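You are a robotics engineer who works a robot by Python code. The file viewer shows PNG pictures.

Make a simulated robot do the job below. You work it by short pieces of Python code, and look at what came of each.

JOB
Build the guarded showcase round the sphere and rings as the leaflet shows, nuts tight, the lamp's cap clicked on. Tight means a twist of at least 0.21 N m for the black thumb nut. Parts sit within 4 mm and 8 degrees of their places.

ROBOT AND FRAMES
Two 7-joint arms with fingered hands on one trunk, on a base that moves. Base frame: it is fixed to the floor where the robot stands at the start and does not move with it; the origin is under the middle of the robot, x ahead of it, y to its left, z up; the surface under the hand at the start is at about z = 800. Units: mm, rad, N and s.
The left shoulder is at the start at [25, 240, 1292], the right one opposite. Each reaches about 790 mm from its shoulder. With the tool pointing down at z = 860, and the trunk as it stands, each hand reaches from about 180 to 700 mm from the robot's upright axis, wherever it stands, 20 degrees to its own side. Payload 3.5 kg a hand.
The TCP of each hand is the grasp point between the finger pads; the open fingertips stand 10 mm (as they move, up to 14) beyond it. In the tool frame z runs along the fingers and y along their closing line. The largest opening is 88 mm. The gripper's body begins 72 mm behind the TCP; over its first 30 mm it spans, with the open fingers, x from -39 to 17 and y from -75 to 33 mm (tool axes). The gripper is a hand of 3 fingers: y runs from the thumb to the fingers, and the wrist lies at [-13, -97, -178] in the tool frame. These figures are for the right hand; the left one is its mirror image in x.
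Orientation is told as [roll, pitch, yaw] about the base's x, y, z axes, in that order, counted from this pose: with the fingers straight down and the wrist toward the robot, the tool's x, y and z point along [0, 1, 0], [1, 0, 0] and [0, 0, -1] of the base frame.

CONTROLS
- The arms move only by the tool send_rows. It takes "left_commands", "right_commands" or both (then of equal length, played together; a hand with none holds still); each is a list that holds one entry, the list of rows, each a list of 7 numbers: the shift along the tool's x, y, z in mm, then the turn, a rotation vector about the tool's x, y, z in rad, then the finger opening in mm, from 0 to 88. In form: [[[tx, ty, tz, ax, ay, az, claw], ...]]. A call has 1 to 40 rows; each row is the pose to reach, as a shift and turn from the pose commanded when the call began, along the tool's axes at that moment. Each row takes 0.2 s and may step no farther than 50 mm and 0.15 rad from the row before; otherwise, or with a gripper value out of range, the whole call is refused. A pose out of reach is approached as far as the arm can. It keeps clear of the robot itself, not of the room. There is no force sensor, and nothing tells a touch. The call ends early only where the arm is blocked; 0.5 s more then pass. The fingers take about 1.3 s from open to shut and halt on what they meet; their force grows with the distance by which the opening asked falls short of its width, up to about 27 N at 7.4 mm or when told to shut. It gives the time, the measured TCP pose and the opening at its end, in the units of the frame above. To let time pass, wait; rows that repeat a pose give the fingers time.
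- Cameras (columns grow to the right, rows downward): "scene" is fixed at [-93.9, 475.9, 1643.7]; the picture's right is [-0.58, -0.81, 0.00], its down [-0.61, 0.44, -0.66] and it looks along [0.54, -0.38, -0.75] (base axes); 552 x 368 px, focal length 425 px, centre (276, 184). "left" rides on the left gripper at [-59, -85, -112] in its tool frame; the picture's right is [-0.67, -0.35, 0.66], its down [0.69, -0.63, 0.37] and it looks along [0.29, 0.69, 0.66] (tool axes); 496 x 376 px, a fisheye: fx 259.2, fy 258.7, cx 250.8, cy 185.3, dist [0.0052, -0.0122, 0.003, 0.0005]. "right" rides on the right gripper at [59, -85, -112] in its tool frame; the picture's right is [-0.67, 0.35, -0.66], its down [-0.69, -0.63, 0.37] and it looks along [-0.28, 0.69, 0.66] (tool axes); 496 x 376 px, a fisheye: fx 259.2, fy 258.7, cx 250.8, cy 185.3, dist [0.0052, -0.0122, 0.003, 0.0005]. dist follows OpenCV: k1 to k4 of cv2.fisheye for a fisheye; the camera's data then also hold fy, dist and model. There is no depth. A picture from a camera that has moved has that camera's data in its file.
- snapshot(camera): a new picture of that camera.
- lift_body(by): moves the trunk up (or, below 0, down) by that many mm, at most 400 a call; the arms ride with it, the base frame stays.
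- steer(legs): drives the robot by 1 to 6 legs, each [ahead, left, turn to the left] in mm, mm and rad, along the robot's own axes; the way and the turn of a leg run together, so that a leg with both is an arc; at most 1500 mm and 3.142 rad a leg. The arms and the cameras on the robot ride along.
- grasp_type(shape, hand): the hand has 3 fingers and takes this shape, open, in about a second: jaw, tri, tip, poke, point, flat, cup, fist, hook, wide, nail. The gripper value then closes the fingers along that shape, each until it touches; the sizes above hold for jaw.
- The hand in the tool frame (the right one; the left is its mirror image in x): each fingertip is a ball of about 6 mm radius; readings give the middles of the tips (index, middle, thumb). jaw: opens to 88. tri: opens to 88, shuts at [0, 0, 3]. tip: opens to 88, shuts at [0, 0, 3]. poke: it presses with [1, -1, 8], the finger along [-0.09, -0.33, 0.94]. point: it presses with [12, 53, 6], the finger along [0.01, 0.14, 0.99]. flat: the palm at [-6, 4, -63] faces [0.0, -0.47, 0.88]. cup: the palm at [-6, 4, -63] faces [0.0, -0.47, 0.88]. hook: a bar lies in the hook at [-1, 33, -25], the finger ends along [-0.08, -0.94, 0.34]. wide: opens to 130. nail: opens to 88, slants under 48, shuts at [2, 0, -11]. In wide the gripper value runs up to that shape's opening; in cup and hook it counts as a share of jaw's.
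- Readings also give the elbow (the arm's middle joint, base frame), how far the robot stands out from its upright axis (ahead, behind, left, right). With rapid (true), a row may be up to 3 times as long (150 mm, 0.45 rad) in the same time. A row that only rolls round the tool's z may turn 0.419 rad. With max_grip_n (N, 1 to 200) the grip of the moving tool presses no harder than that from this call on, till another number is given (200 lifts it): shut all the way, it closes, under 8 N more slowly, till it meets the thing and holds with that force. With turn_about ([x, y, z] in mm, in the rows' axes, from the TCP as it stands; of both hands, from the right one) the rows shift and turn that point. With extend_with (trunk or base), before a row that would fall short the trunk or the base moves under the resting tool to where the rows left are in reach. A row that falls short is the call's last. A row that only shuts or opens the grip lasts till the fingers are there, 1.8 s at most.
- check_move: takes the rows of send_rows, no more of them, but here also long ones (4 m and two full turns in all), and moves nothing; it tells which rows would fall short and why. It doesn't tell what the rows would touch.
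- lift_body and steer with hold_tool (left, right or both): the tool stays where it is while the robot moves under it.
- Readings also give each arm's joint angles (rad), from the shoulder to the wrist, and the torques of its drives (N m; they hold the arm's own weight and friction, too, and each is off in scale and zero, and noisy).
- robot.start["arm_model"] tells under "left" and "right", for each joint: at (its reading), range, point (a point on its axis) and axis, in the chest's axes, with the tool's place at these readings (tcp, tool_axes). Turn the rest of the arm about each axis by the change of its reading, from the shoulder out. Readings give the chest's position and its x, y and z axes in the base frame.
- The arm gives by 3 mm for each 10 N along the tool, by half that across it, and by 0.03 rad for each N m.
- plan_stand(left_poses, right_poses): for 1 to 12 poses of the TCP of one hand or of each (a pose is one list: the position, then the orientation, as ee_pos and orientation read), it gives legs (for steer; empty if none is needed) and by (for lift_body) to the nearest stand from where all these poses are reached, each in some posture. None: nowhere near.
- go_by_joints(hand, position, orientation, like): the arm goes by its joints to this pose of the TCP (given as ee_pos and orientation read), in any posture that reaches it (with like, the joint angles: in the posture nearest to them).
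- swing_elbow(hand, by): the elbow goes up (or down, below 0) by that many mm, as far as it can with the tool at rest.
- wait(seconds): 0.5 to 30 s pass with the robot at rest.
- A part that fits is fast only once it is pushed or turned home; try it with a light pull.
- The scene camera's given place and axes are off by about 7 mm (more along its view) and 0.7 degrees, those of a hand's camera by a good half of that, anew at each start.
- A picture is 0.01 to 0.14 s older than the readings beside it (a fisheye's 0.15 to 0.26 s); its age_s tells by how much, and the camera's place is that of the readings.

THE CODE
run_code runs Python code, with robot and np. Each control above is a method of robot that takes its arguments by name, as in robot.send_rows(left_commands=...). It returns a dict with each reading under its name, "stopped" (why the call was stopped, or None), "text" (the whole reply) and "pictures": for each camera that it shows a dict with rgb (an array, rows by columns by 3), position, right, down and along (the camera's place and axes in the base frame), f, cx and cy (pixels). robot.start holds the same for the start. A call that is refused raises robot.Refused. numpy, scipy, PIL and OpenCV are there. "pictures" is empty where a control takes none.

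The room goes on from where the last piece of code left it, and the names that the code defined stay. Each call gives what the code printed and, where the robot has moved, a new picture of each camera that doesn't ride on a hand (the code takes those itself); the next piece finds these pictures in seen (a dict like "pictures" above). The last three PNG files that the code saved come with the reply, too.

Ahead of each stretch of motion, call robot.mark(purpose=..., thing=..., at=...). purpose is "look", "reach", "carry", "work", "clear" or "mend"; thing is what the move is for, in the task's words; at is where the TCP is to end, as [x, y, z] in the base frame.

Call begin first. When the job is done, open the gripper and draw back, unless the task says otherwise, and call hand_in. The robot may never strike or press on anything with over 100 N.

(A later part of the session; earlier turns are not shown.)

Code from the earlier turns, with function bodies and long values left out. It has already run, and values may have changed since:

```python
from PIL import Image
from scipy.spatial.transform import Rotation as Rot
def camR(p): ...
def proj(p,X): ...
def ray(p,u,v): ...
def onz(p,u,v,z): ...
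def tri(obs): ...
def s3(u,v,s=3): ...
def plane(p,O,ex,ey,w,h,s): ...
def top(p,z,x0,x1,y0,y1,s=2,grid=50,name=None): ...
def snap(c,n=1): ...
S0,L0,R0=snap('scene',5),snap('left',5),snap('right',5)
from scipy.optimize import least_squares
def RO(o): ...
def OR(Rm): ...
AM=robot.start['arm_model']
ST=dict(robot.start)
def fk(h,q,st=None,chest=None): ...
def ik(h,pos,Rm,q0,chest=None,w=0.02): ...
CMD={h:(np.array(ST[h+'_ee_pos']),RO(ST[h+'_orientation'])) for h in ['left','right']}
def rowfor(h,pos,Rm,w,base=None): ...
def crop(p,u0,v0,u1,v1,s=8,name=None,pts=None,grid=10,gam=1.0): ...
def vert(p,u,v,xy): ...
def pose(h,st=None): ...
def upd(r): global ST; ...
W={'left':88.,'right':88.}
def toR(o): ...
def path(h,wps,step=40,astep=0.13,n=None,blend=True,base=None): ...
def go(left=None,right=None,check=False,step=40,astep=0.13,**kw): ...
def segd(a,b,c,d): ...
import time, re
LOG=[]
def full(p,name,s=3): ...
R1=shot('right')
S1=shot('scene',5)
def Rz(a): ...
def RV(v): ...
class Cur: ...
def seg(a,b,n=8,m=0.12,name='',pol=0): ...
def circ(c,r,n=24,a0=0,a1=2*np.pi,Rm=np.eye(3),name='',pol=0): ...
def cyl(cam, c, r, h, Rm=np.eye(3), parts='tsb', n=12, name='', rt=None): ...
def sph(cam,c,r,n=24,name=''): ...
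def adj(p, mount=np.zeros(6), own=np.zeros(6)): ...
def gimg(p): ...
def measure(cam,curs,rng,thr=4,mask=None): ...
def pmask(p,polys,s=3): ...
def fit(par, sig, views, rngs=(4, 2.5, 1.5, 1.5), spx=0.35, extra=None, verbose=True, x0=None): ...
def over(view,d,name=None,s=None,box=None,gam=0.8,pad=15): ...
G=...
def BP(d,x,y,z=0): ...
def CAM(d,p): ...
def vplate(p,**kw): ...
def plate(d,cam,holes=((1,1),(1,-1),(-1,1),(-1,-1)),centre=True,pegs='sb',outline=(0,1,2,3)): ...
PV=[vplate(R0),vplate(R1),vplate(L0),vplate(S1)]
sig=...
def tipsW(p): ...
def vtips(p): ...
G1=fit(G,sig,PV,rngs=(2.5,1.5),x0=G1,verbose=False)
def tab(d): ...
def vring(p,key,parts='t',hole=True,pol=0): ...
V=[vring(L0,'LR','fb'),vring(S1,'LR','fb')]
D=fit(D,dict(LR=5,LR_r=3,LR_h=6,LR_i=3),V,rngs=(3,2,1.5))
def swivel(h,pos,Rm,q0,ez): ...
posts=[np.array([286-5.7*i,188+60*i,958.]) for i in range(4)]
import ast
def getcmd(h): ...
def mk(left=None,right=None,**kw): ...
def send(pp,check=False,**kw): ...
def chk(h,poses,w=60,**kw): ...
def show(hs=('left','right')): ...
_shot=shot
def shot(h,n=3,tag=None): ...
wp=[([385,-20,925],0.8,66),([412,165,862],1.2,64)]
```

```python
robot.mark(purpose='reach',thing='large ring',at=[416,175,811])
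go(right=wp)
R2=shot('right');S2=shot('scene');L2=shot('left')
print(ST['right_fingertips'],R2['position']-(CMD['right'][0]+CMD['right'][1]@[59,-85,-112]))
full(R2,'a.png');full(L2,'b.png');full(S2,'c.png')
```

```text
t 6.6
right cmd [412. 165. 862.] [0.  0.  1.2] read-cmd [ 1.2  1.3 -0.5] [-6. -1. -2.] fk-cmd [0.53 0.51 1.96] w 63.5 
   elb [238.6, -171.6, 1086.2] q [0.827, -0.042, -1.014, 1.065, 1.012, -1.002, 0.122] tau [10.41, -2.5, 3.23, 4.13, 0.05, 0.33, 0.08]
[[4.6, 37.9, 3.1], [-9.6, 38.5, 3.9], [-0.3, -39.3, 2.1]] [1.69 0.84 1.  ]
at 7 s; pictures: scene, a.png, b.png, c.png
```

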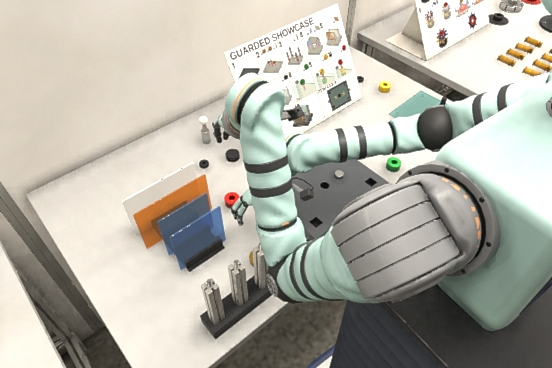

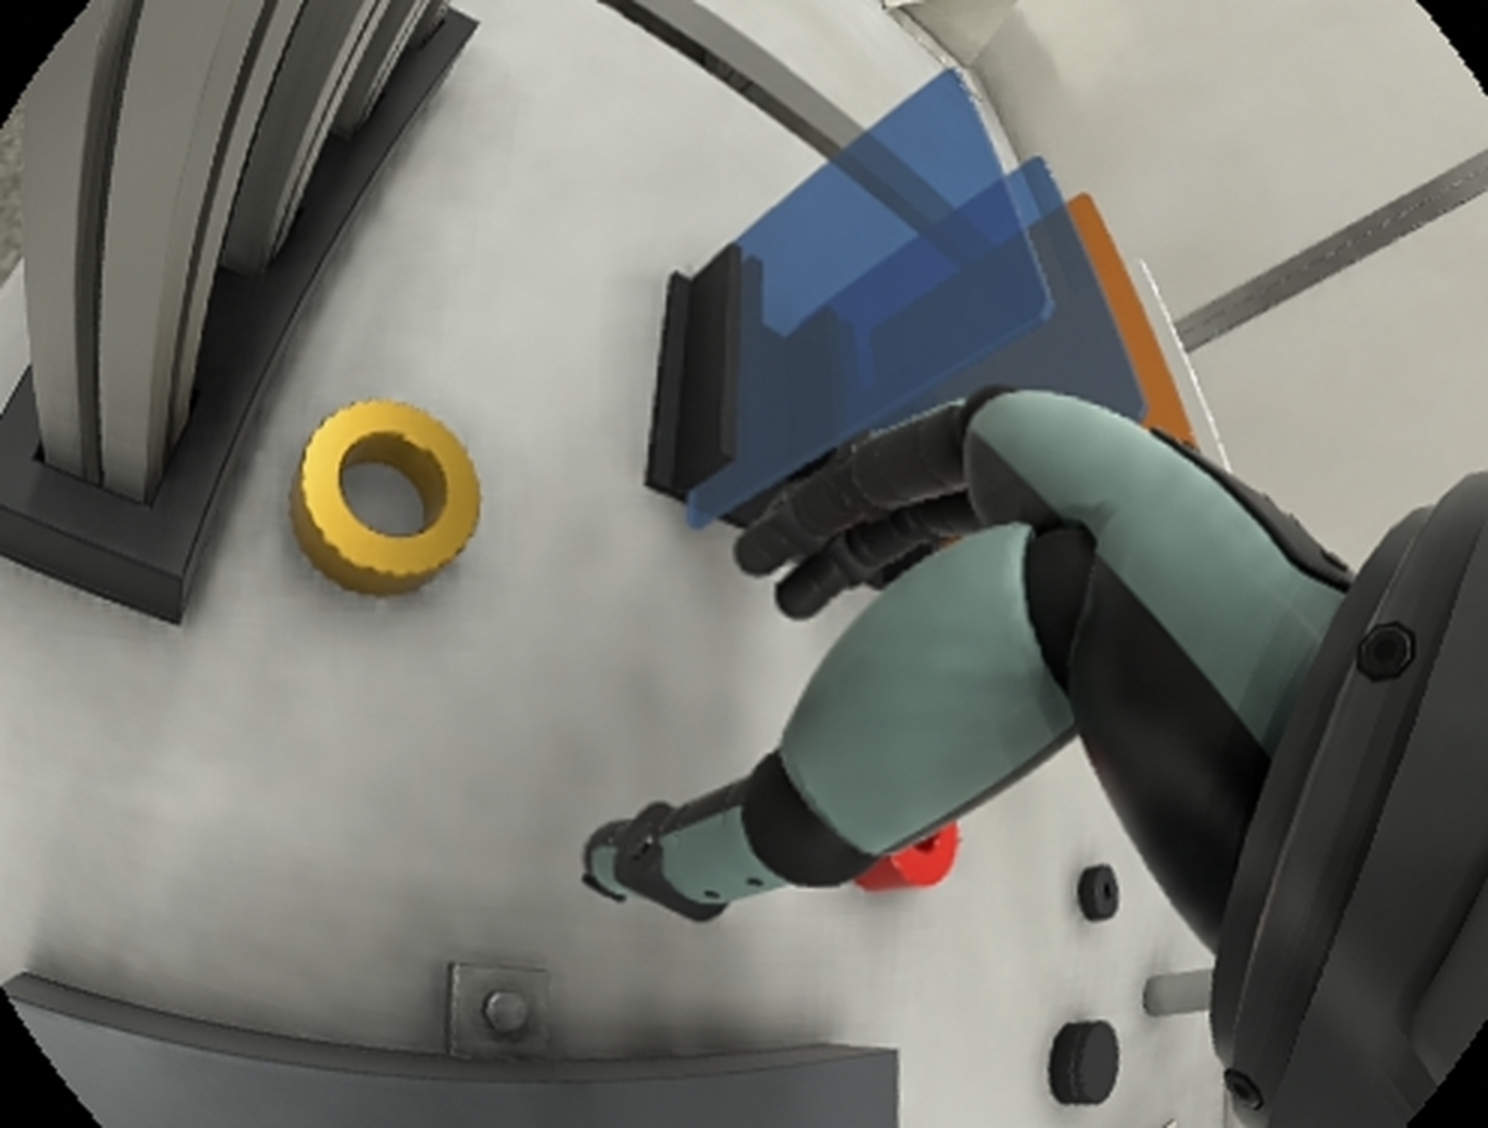

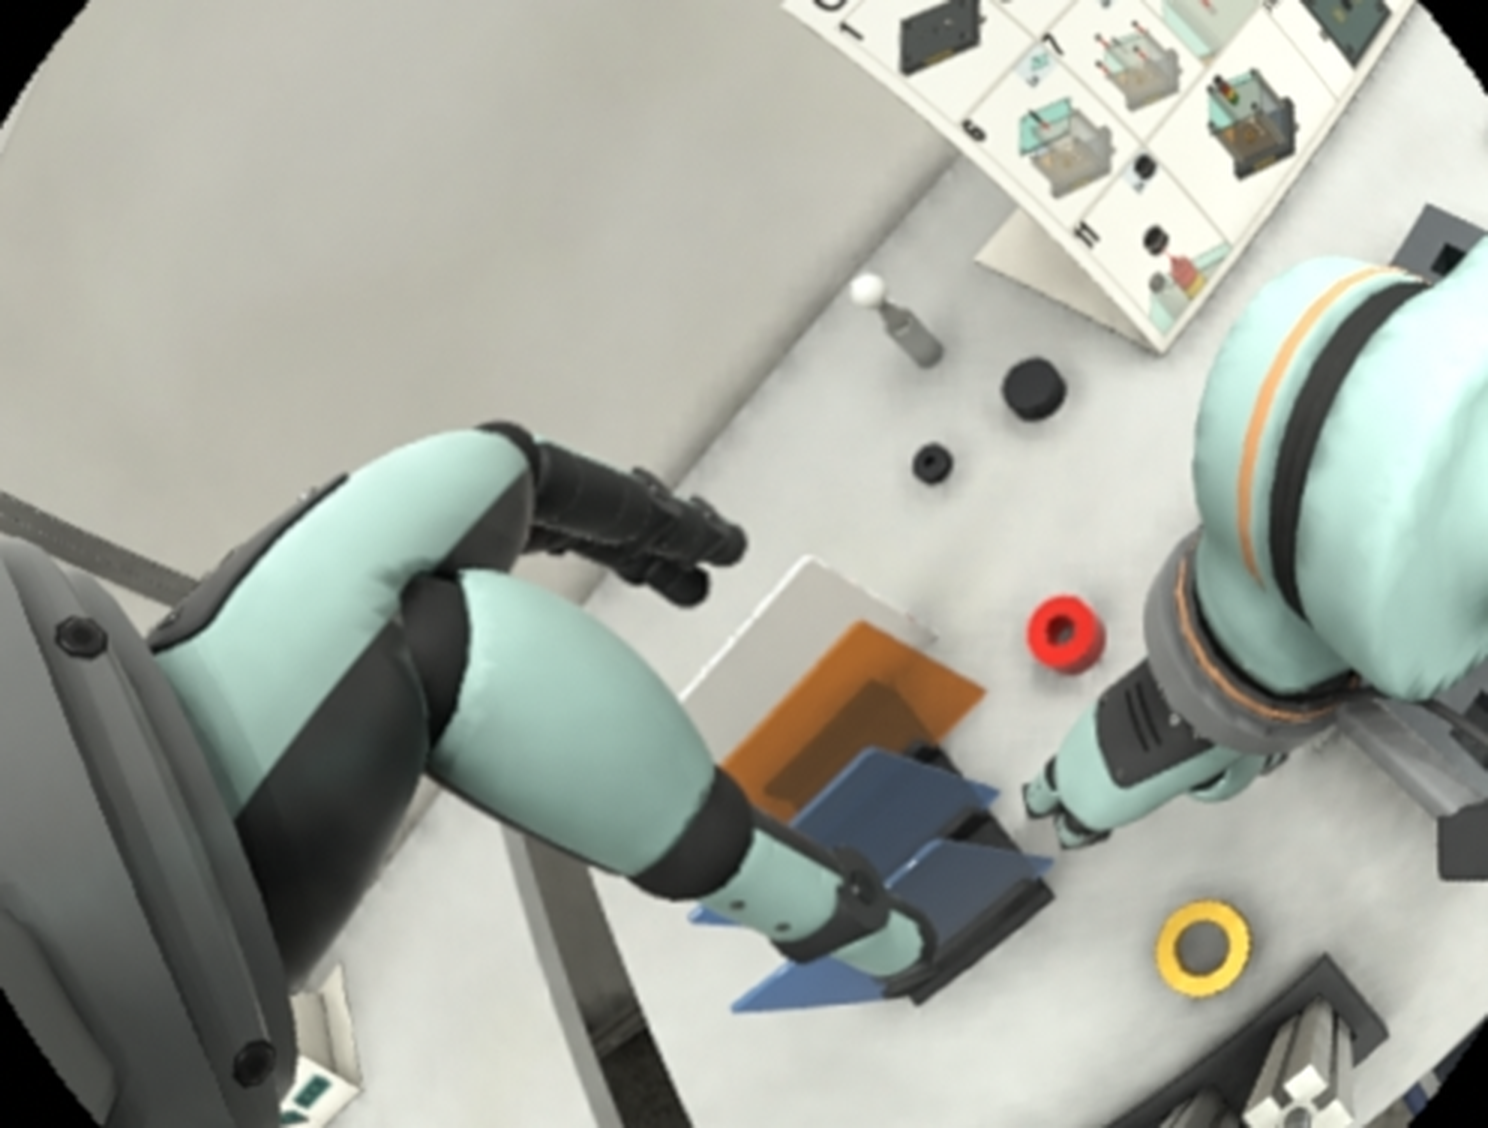

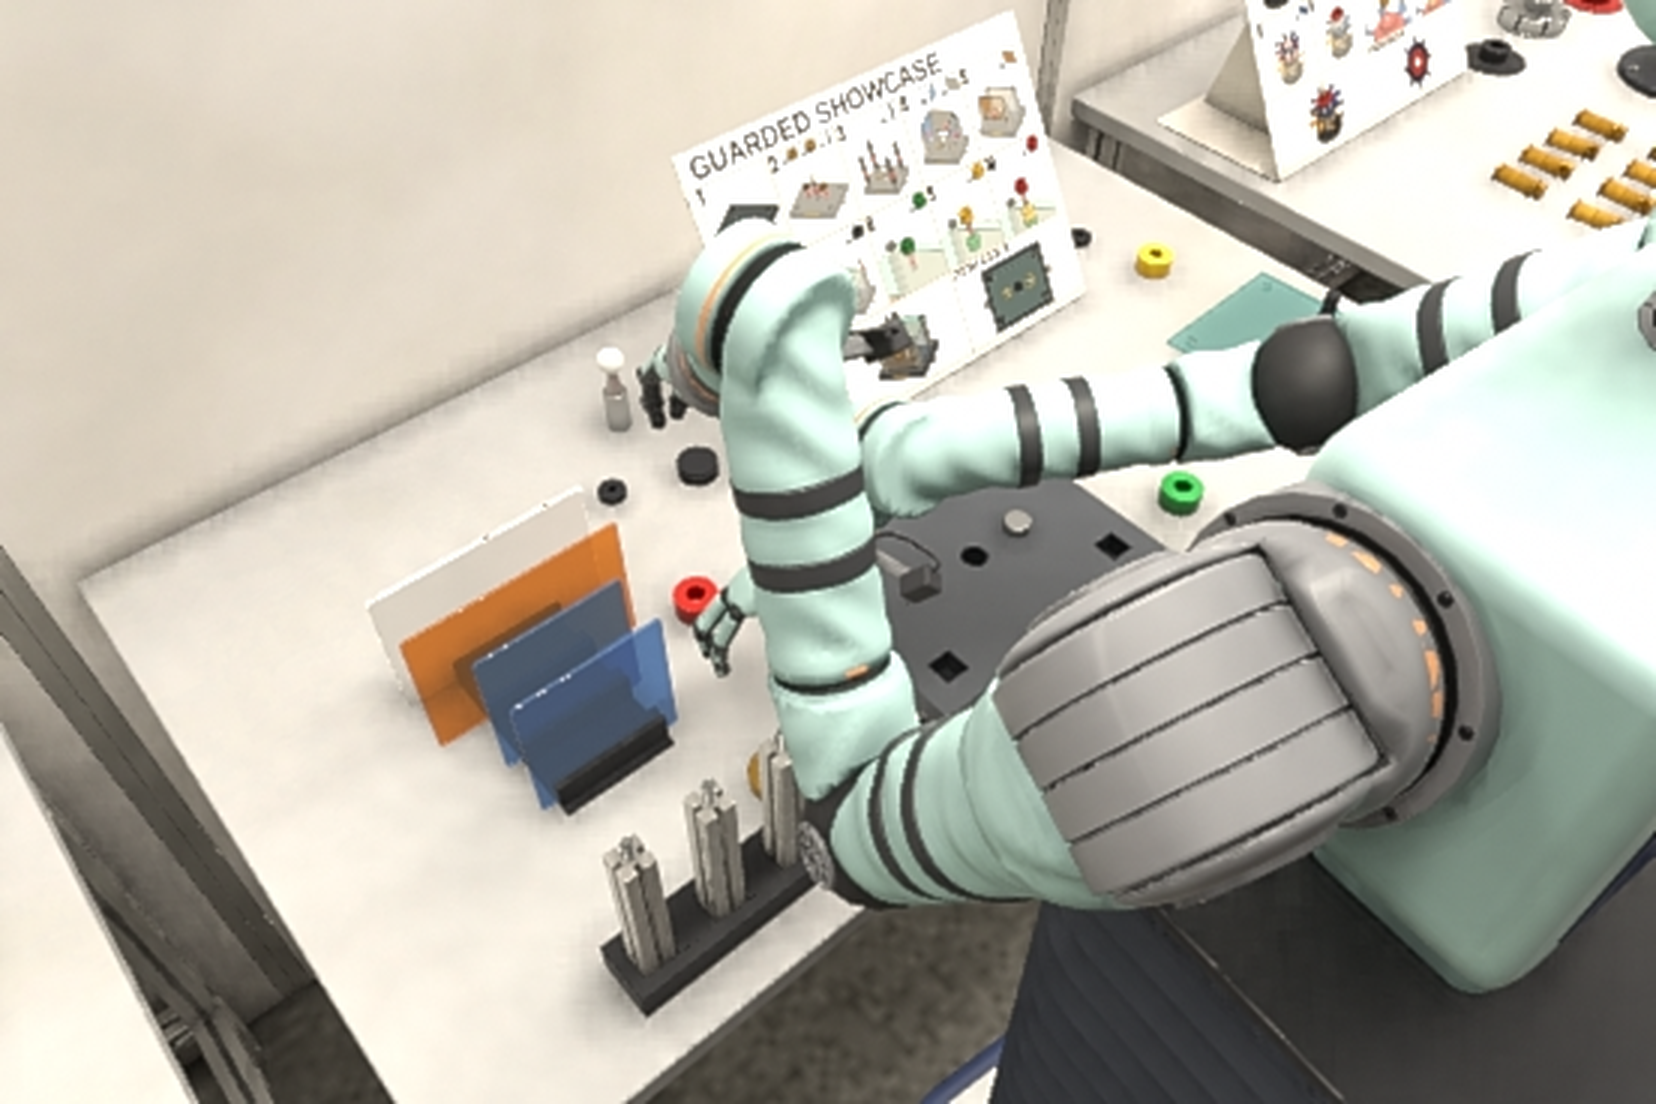

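```python
R2b=shot('right');L2b=shot('left')
print('diff',np.abs(R2b['rgb'].astype(int)-R2['rgb']).max(),np.abs(L2b['rgb'].astype(int)-L2['rgb']).max())
print(tri([(CAM(G1,R2b),*s3(389,483)),(CAM(G1,L2b),*s3(1203,948))]))
D.update(LR=onz(CAM(G1,L2b),*s3(1203,948),815)[:2])
for p in(R2b,L2b): D['o%d'%p['id']]=np.zeros(6)
pmask(L2b,[[(1140,620),(1190,400),(1300,250),(1488,230),(1488,900),(1430,880),(1330,750),(1100,850),(1020,810)]])
V=[vring(L2b,'LR','t'),vring(R2b,'LR','tb')]
D=fit(D,{'LR':5,'LR_r':3,'LR_h':6,'LR_i':3,'o%d'%R2b['id']:[2,2,2,3,3,3]},V,rngs=(6,3,2,1.5))
over(V[0],D,'a.png');over(V[1],D,'b.png')
Image.fromarray(np.clip(np.abs(L2b['rgb'].astype(int)-L0['rgb'])*3,0,255).astype(np.uint8)).resize((992,752)).save('c.png')
```

```text
diff 16 17
(array([348.46, 205.56, 812.66]), [array([5.1, 3.4]), array([1.2, 2.8])])
n/med px [(44, 0.1), (17, 0.33)]
  LR [353.   204.61] ± [0.12 0.16]
  LR_r 21.91 ± 0.1
  LR_h 17.72 ± 0.64
  LR_i 13.35 ± 0.12
  o8 [-0.11  0.82 -1.74  0.1   0.43  0.07] ± [0.56 0.68 1.15 2.86 2.9  2.97]
at 7 s; pictures: a.png, b.png, c.png
```

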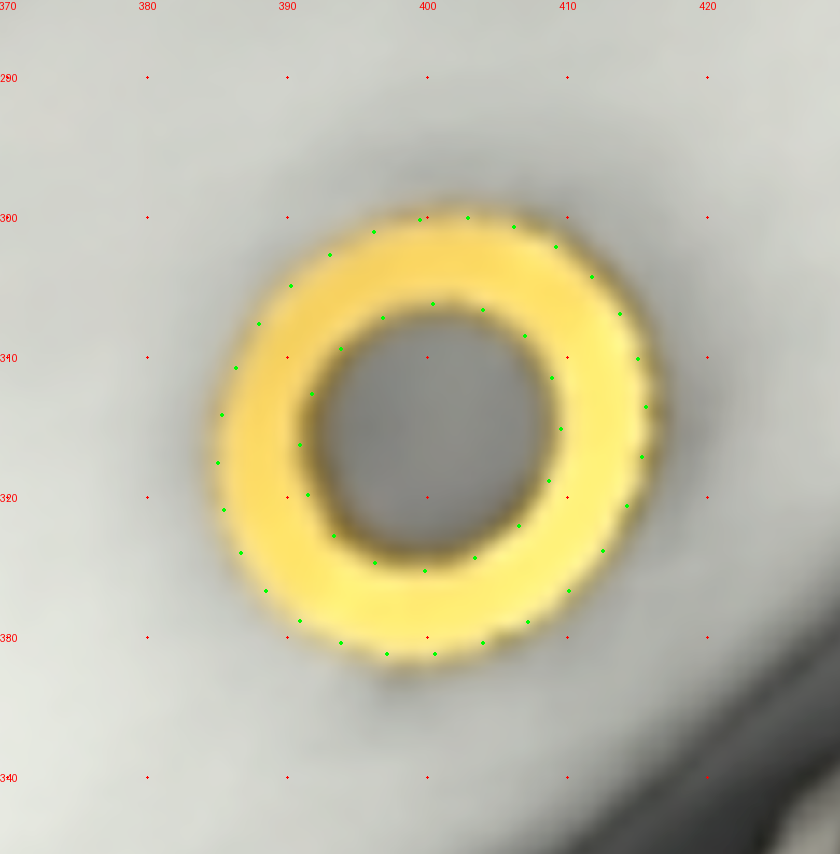

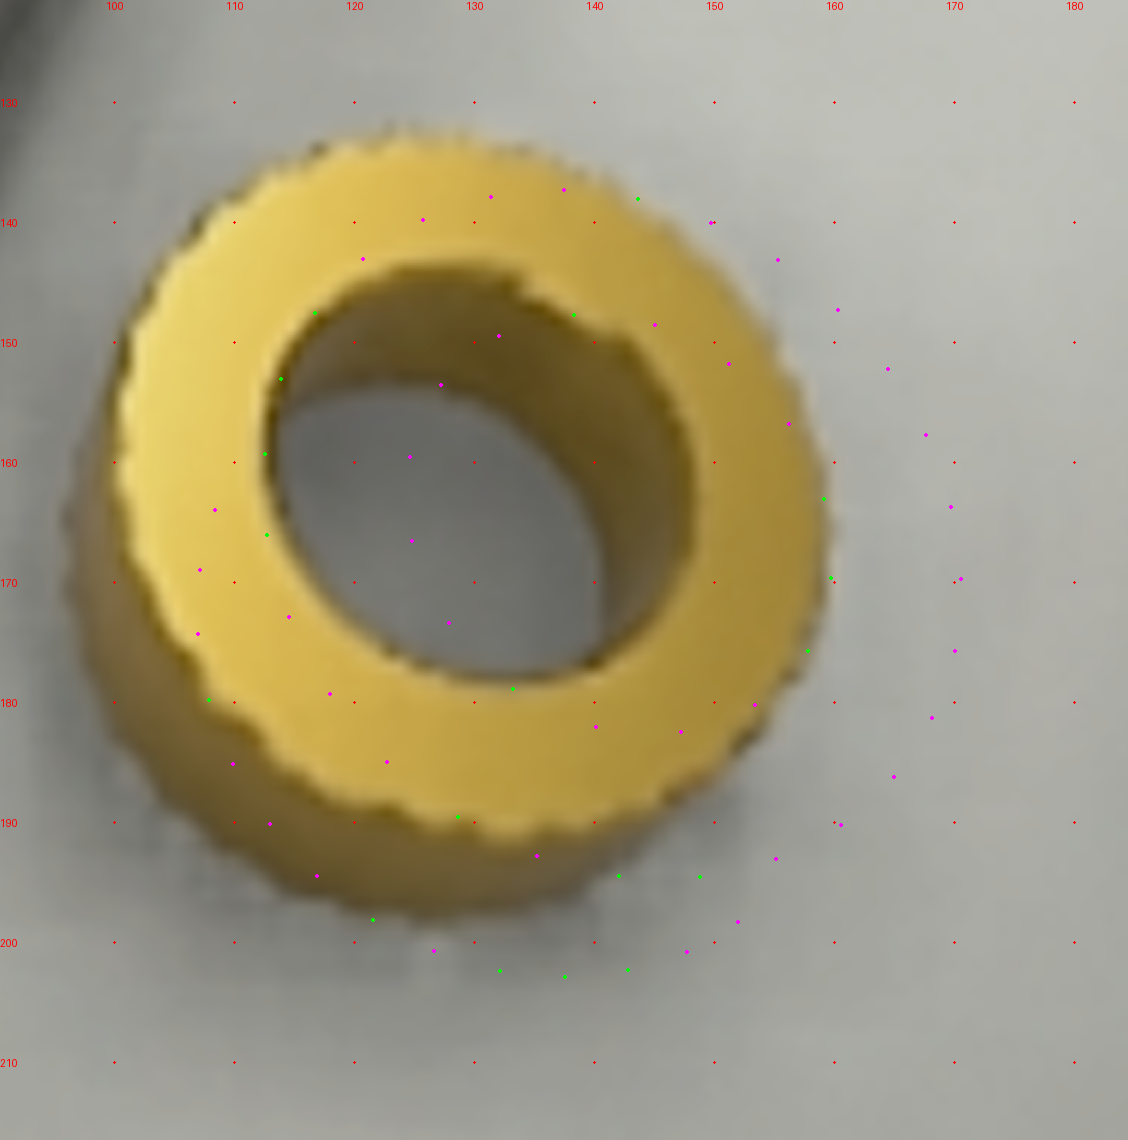

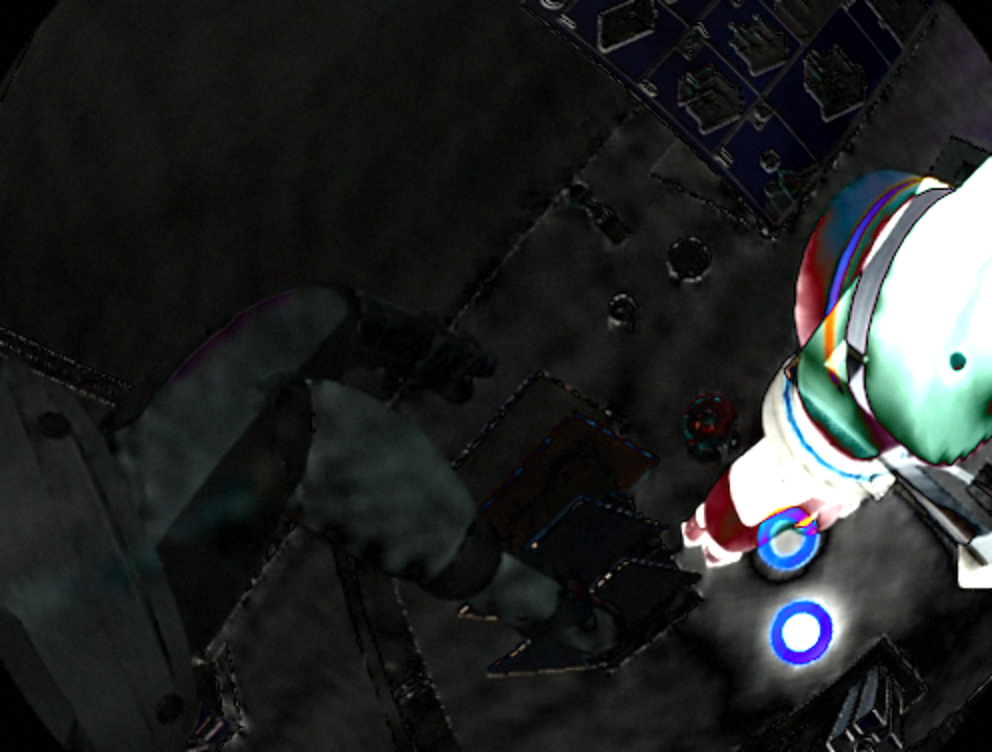

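```python
print('L given diff',L2['position']-L0['position'],Rot.from_matrix(camR(L2).T@camR(L0)).as_rotvec()*1000,'tcp',L2['tcp']-L0['tcp'],Rot.from_matrix(L2['Rt']@L0['Rt'].T).as_rotvec()*1000)
for p in(L0,L2,R1,R2):
    print(p['h'],'vs cmd',p['cmd'][1].T@(p['position']-p['cmd'][0]),np.round((p['cmd'][1].T@camR(p).T).T,4).ravel().tolist())
    print('   vs read',p['Rt'].T@(p['position']-p['tcp']),np.round((p['Rt'].T@camR(p).T).T,4).ravel().tolist())
print(R0['Rt'].T@(R0['position']-R0['tcp']),np.round((R0['Rt'].T@camR(R0).T).T,4).ravel().tolist())
```

```text
L given diff [ 0.7  1.3 -1.2] [-0.4   0.24 -1.28] tcp [-0.6  2.   0.3] [-0.  2. -0.]
left vs cmd [ -57.31  -85.62 -110.54] [-0.6707, -0.3472, 0.6554, 0.6841, -0.6311, 0.3656, 0.2868, 0.6935, 0.6609]
   vs read [ -56.41  -87.07 -112.81] [-0.6705, -0.3479, 0.6553, 0.6846, -0.6307, 0.3655, 0.2862, 0.6936, 0.661]
left vs cmd [ -56.01  -84.92 -109.34] [-0.6705, -0.3482, 0.6551, 0.6847, -0.6303, 0.3657, 0.2856, 0.6937, 0.6612]
   vs read [ -57.11  -85.99 -111.14] [-0.6703, -0.3476, 0.6557, 0.6852, -0.6291, 0.3669, 0.285, 0.6952, 0.6599]
right vs cmd [  57.29  -82.59 -112.57] [-0.672, 0.3502, -0.6524, -0.6842, -0.6306, 0.3662, -0.2833, 0.6926, 0.6635]
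   vs read [  56.92  -84.83 -111.03] [-0.6692, 0.3488, -0.656, -0.6861, -0.629, 0.3654, -0.2852, 0.6948, 0.6603]
right vs cmd [  57.73  -83.6  -113.  ] [-0.669, 0.3497, -0.6558, -0.6849, -0.6329, 0.3611, -0.2888, 0.6908, 0.6629]
   vs read [  57.87  -85.93 -113.25] [-0.6702, 0.3477, -0.6555, -0.6851, -0.6298, 0.3663, -0.2854, 0.6947, 0.6603]
[  59.42  -85.61 -109.9 ] [-0.6686, 0.3489, -0.6566, -0.6866, -0.6286, 0.3652, -0.2852, 0.6951, 0.6599]
at 7 s; pictures: none, as the robot has not moved
```

```python
def orth(C):
    U,_,Vt=np.linalg.svd(C);return U@Vt
CT={'right':(np.array([59,-85,-112.]),orth(np.array([[-.6698,.3483,-.6558],[-.6855,-.6296,.3659],[-.2854,.6946,.6604]]).T))}
_m=np.diag([-1.,1,1]);CT['left']=(_m@CT['right'][0],_m@CT['right'][1]@_m)
def fuse(p,contact=False):
    h=p['h']
    if h=='scene':return p
    if 'raw' not in p:p['raw']=(p['position'].copy(),camR(p).T.copy())
    t,C=CT[h];Rc=orth(p['raw'][1])@C.T
    Rs=[p['Rt'],Rc];ws=[1,1.5]
    if 'cmd' in p and not contact:Rs.append(p['cmd'][1]);ws.append(.1)
    Rm=Rot.from_matrix(np.array(Rs)).mean(ws).as_matrix()
    ps=[p['tcp'],p['raw'][0]-Rm@t];ws=[1,1]
    if 'cmd' in p and not contact:ps.append(p['cmd'][0]);ws.append(1)
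    P_=np.average(ps,0,ws);p['P']=P_;p['Rm']=Rm
    p['position']=P_+Rm@t;p['right'],p['down'],p['along']=(Rm@C).T
    return p
R0['cmd']=(np.array([433.5,-195.8,1107.]),RO([0,0,0]))
for p in LOG:fuse(p)
_shot2=shot
def shot(h,n=3,tag=None,contact=False): return fuse(_shot2(h,n,tag),contact)
OS=[.7,.7,.7,1,1,1]
def own(par,sig,ps,s=OS):
    for p in ps:
        k='o%d'%p['id'];par[k]=np.zeros(6);sig[k]=s
def HAND(p,dil=3):
    pass
pmask(R2b,[[(720,560),(790,470),(990,370),(1488,450),(1488,1128),(1200,1128),(1200,960),(1070,760),(880,880),(700,935),(570,890),(580,810),(760,750),(800,640),(770,620)]])
par=dict(G);par.update({k:G1[k] for k in G1 if k[0] not in 'om'});par.update(LR=np.array([352.,204.6]),LR_r=22.7,LR_h=15.,LR_i=13.3)
sg=dict(B=10,psi=.05,ba=.5,bb=.5,hy=.3,hx=.2,hs=1,rc=1,py=2,rs=1,rb=1,ph=3,bh=1,mleft=[3,3,3,6,6,6],mright=[3,3,3,6,6,6],mscene=[6,6,12,10,10,10],LR=8,LR_r=1,LR_h=2,LR_i=1)
own(par,sg,[R0,R1,L0,R2b,L2b])
pts=[(R2b,s3(393,483),lambda d:np.r_[d['LR'],tab(d)+d['LR_h']]),(L2b,(400.3,315.2),lambda d:np.r_[d['LR'],tab(d)+d['LR_h']]),(R2b,s3(897,1051),lambda d:BP(d,d['bb'],d['ba']))]
ex=lambda d:np.concatenate([(proj(CAM(d,p),f(d))-uv)/0.5 for p,uv,f in pts])
PV=[vplate(R0),vplate(R1),vplate(L0),vplate(S1),vplate(L2b,holes=[(1,-1)],centre=False,pegs='',outline=())]
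pmask(L2b,[[(1140,620),(1190,400),(1300,250),(1420,260),(1488,280),(1488,900),(1430,880),(1330,750),(1100,850),(1020,810)]])
PV=PV[:4]
G2=fit(par,sg,PV,rngs=(3,2),extra=ex,x0=G1,verbose=False)
print(G2['mright'],G2['mleft'],G2['LR'],ex(G2))
V=[vring(L2b,'LR','t'),vring(R2b,'LR','tb'),vplate(R2b,holes=(),centre=False,pegs='',outline=(0,3))]
G2=fit(par,sg,PV+V,rngs=(3,2,1.5),x0=G2,extra=lambda d:np.r_[(np.array(d['o%d'%L0['id']])[:3]+L0['position']-d['o%d'%L2b['id']][:3]-L2b['position'])/0.2])
over(V[1],G2,'a.png');over(V[2],G2,'b.png',box=(0,280,340,376));over(vtips(R2b),G2,'c.png')
```

```text
[ 3.7   4.46  2.   -1.21 -4.6   3.42] [ 2.42 -2.83 -0.41 -2.57 -2.9  -2.12] [349.11 201.06] [ 0.32  0.48  0.09  1.14 -0.27 -0.6 ]
n/med px [(156, 0.13), (145, 0.08), (111, 0.1), (130, 0.15), (44, 0.15), (57, 0.19), (19, 0.13)]
  B [416.09 -50.67 831.56] ± [0.95 1.24 2.15]
  psi 0.0958 ± 0.003
  ba 134.59 ± 0.23
  bb 104.87 ± 0.18
  hy 99.62 ± 0.17
  hx 69.95 ± 0.12
  hs 12.07 ± 0.05
  rc 12.05 ± 0.09
  py 51.67 ± 0.15
  rs 6.09 ± 0.17
  rb 11.12 ± 0.18
  ph 10.39 ± 0.29
  bh 29.24 ± 0.53
  mleft [ 2.98 -3.59 -1.09 -3.91 -2.69 -1.82] ± [1.82 1.56 1.8  3.18 3.59 2.54]
  mright [ 3.24  5.59  1.39  0.05 -3.7   3.81] ± [1.54 1.38 1.58 2.31 2.09 2.2 ]
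  mscene [  7.21   0.99 -16.3    6.33   0.31  -3.58] ± [3.24 3.54 3.32 3.1  3.18 3.03]
  LR [349.02 199.75] ± [1.09 1.29]
  LR_r 21.88 ± 0.11
  LR_h 15.63 ± 0.33
  LR_i 13.39 ± 0.08
  o2 [-0.39  0.44  0.14  0.27  0.44  0.39] ± [0.57 0.56 0.5  0.9  0.93 0.78]
  o3 [-0.13 -0.3   0.63 -0.08 -0.09 -0.21] ± [0.58 0.56 0.54 0.89 0.92 0.8 ]
  o1 [ 0.09  0.35 -0.11 -1.31 -0.87 -0.06] ± [0.5  0.5  0.5  0.84 0.93 0.99]
  o8 [ 0.62  0.23 -0.82  0.27 -0.16 -0.21] ± [0.67 0.67 0.56 0.98 0.98 0.85]
  o9 [-0.07 -0.61  0.12  1.36  0.87  0.19] ± [0.5  0.5  0.5  0.84 0.94 1.  ]
at 7 s; pictures: a.png, b.png, c.png
```

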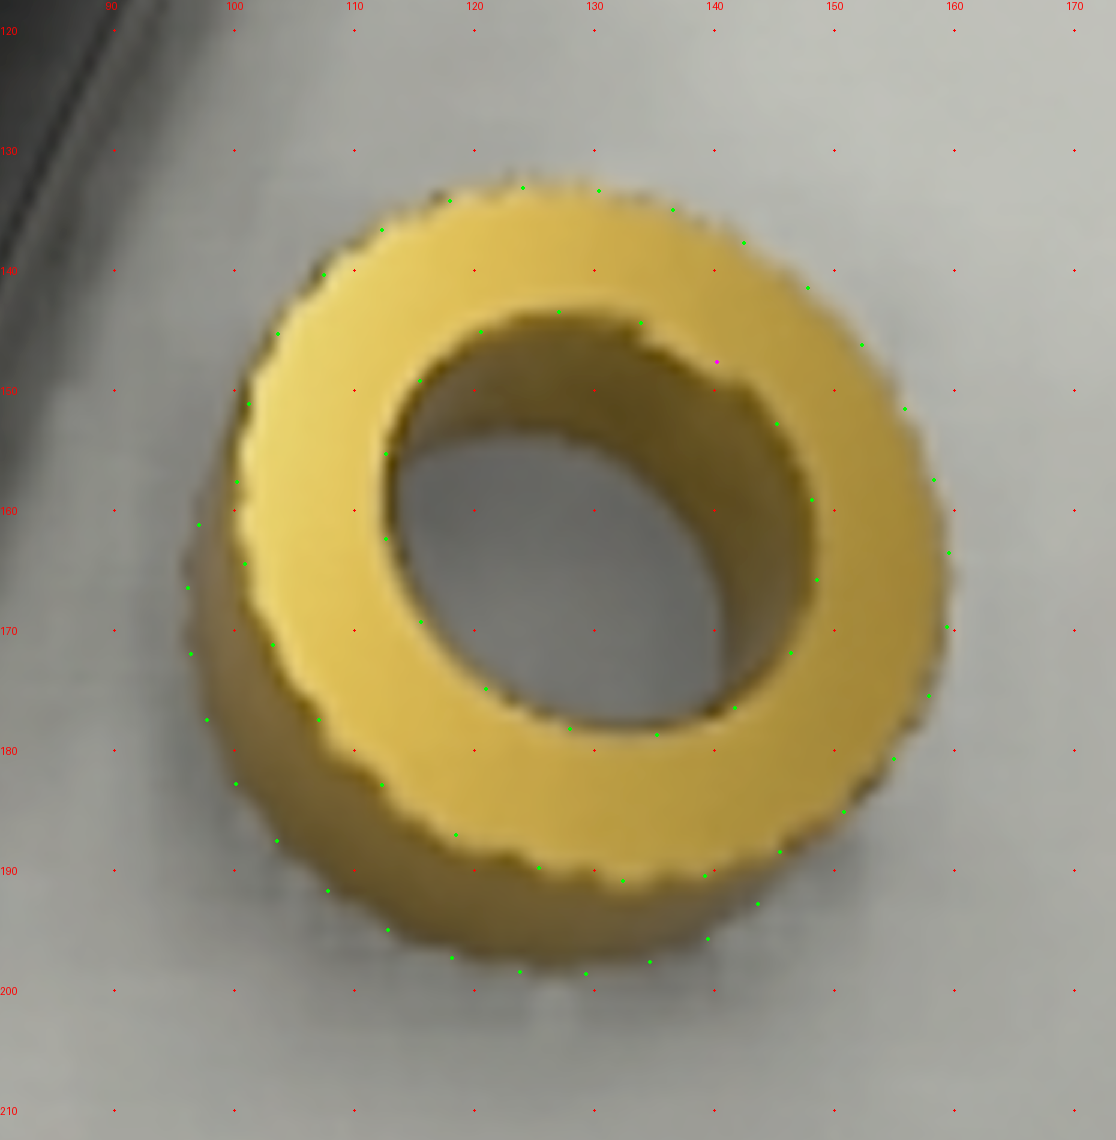

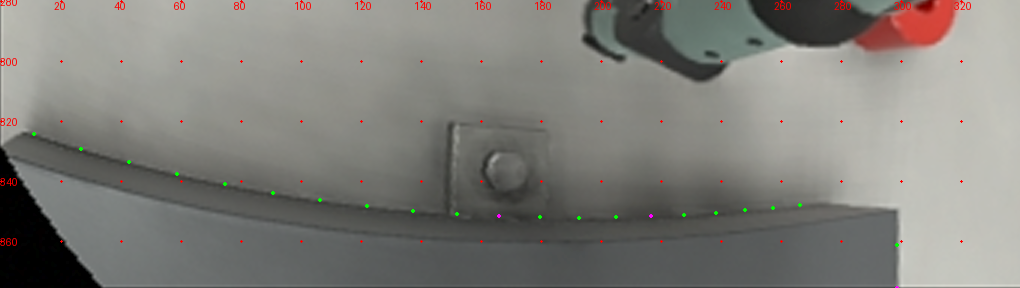

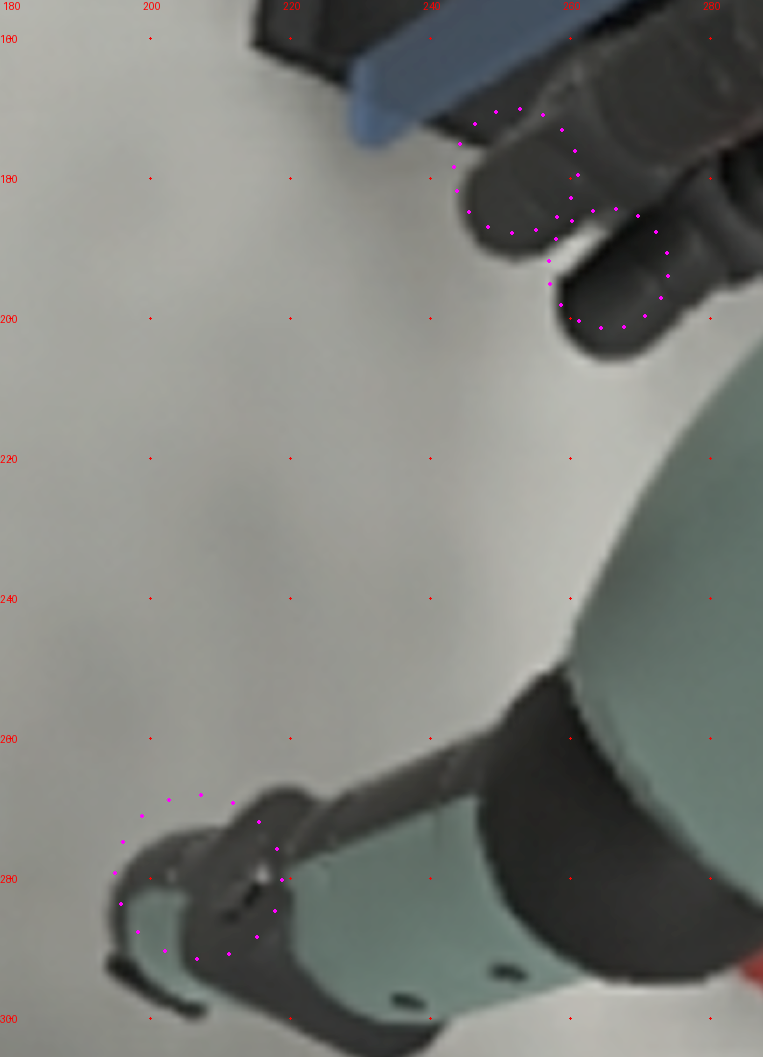

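```python
a=crop(R0,240,160,290,205,12,gam=.7);b=crop(R0,175,285,225,330,12,gam=.7);c=crop(L0,206,160,256,205,12,gam=.7);d_=crop(L0,271,285,321,330,12,gam=.7)
def tile(ims,nc,name):
    w=max(i.width for i in ims);h=max(i.height for i in ims);o=Image.new('RGB',(w*nc,h*(-(-len(ims)//nc))))
    for k,i in enumerate(ims):o.paste(i,(k%nc*w,k//nc*h))
    o.save(name)
tile([a,b,c,d_],2,'a.png')
nom=np.array([[5,49,2],[-9,50,3],[0,-50,1.]])
for p,sx in((R0,1),(L0,-1)):
    X=p['P']+(nom*[sx,1,1])@p['Rm'].T
    print(proj(p,X),proj(adj(p,G2['m'+p['h']]),X),np.linalg.norm(X-p['position'],axis=1))
```

```text
[[262.19 177.38]
 [274.24 190.35]
 [204.95 307.4 ]] [[258.57 169.38]
 [270.92 182.63]
 [198.59 298.38]] [184.03 189.93 132.19]
[[239.41 177.38]
 [227.36 190.35]
 [296.65 307.4 ]] [[236.01 181.42]
 [224.16 194.12]
 [290.37 312.03]] [184.03 189.93 132.19]
at 7 s; pictures: a.png
```

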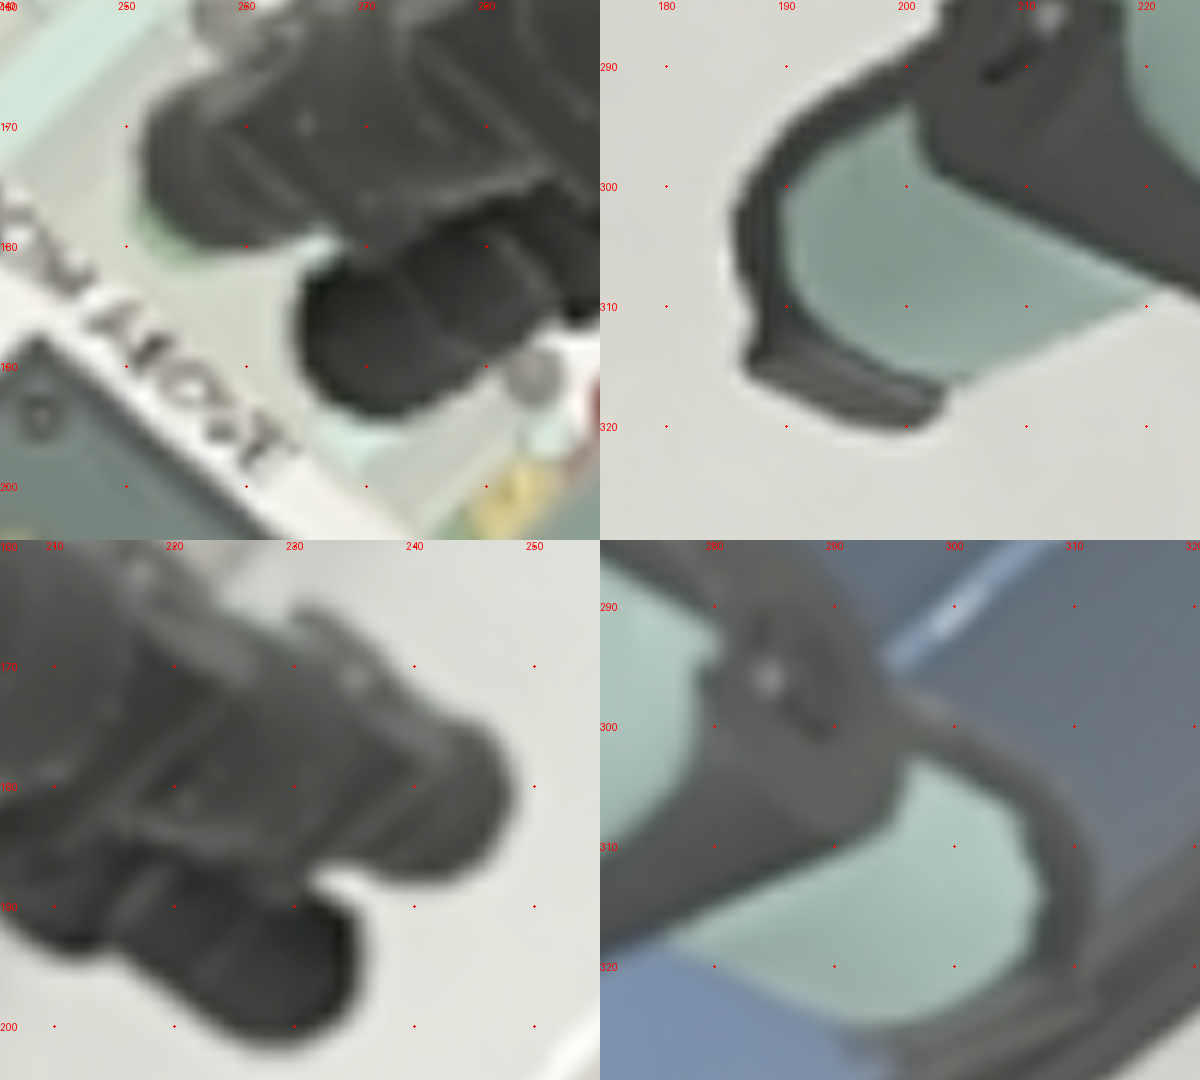

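```python
TIPOBS={'right':np.array([[259.8,172.6],[272.5,186.4]]),'left':np.array([[240,180.3],[227.3,194.2]])}
def tcam(d,h,P_=np.zeros(3),Rm=np.eye(3)):
    t,C=CT[h];q=dict(LOG[R0['id'] if h=='right' else L0['id']]);q['position']=P_+Rm@t;q['right'],q['down'],q['along']=(Rm@C).T
    return adj(q,d['m'+h])
def extips(d,s=0.7):
    return np.concatenate([((proj(tcam(d,h),nom[:2]*[sx,1,1])-TIPOBS[h])/s).ravel() for h,sx in(('right',1),('left',-1))])
def same(d,a,b):
    A,B_=CAM(d,a),CAM(d,b);return np.r_[(A['position']-B_['position'])/0.2,Rot.from_matrix(camR(A).T@camR(B_)).as_rotvec()*1000/.3]
G2=fit(par,sg,PV+V,rngs=(2,1.5),x0=G2,extra=lambda d:np.r_[same(d,L0,L2b),extips(d)])
print(extips(G2))
```

```text
n/med px [(156, 0.12), (145, 0.08), (111, 0.1), (130, 0.15), (44, 0.19), (57, 0.21), (18, 0.14)]
  B [416.16 -48.7  832.11] ± [0.87 0.44 1.06]
  psi 0.1002 ± 0.002
  ba 134.57 ± 0.22
  bb 104.81 ± 0.18
  hy 99.61 ± 0.16
  hx 69.93 ± 0.12
  hs 12.06 ± 0.05
  rc 12.03 ± 0.09
  py 51.64 ± 0.15
  rs 6.11 ± 0.17
  rb 11.1 ± 0.18
  ph 10.39 ± 0.29
  bh 29.18 ± 0.5
  mleft [ 0.44 -4.16 -1.5  -9.53 -2.32 -3.73] ± [0.79 0.59 1.38 2.5  3.34 1.61]
  mright [ 2.89  3.84  1.71  3.01 -6.    1.01] ± [0.46 0.44 1.11 1.79 1.72 1.4 ]
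  mscene [  8.15   1.68 -17.32   6.18  -1.98  -6.89] ± [3.15 3.39 3.03 3.06 2.89 2.36]
  LR [348.51 201.12] ± [0.83 0.67]
  LR_r 21.87 ± 0.1
  LR_h 15.47 ± 0.33
  LR_i 13.38 ± 0.08
  o2 [-0.81  0.52  0.35  0.35  0.73  0.38] ± [0.53 0.54 0.48 0.89 0.92 0.78]
  o3 [-0.1  -0.46  0.8  -0.18 -0.23 -0.27] ± [0.58 0.54 0.53 0.88 0.92 0.8 ]
  o1 [-0.09  0.38 -0.25 -0.19  0.53 -0.18] ± [0.48 0.44 0.47 0.71 0.71 0.71]
  o8 [ 1.45  0.16 -0.92  0.34 -0.42 -0.29] ± [0.61 0.59 0.52 0.97 0.97 0.84]
  o9 [-0.3  -0.51 -0.02  0.22 -0.21  0.54] ± [0.48 0.45 0.47 0.71 0.71 0.72]
[-0.11  0.04 -0.65 -0.76 -0.7   0.63  0.34 -1.16]
at 7 s; pictures: none, as the robot has not moved
```

```python
def tcp_for(xy,yaw,z,off=(-2,0),h='right'):
    o=np.array([off[0]*(1 if h=='right' else -1),off[1],0.]);return np.r_[xy,z]-toR(yaw)@o
g=tcp_for(G2['LR'],1.5,814)
wp=[(g+[2,-1,34],1.5,62),(g,1.5,62,20)]
go(right=wp,check=True)
robot.mark(purpose='reach',thing='large ring',at=g.tolist())
go(right=wp)
R3=shot('right');full(R3,'a.png')
```

```text
6 rows: every row is in reach
right fingertips at the last pose, as now bent (base frame): [[345.0, 240.0, 811.0], [359.0, 239.0, 811.0], [344.0, 163.0, 812.0]]
t 8.3
right cmd [346.51 201.26 814.  ] [0.  0.  1.5] read-cmd [0.19 1.54 0.9 ] [-1.  4. -2.] fk-cmd [-2.45  1.72  2.28] w 62.4 
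   elb [252.9, -137.8, 1118.5] q [1.007, -0.117, -1.492, 0.873, 1.45, -0.644, -0.211] tau [9.91, -0.82, 3.89, 2.43, 0.01, 0.26, 0.13]
at 8 s; pictures: scene, a.png
```

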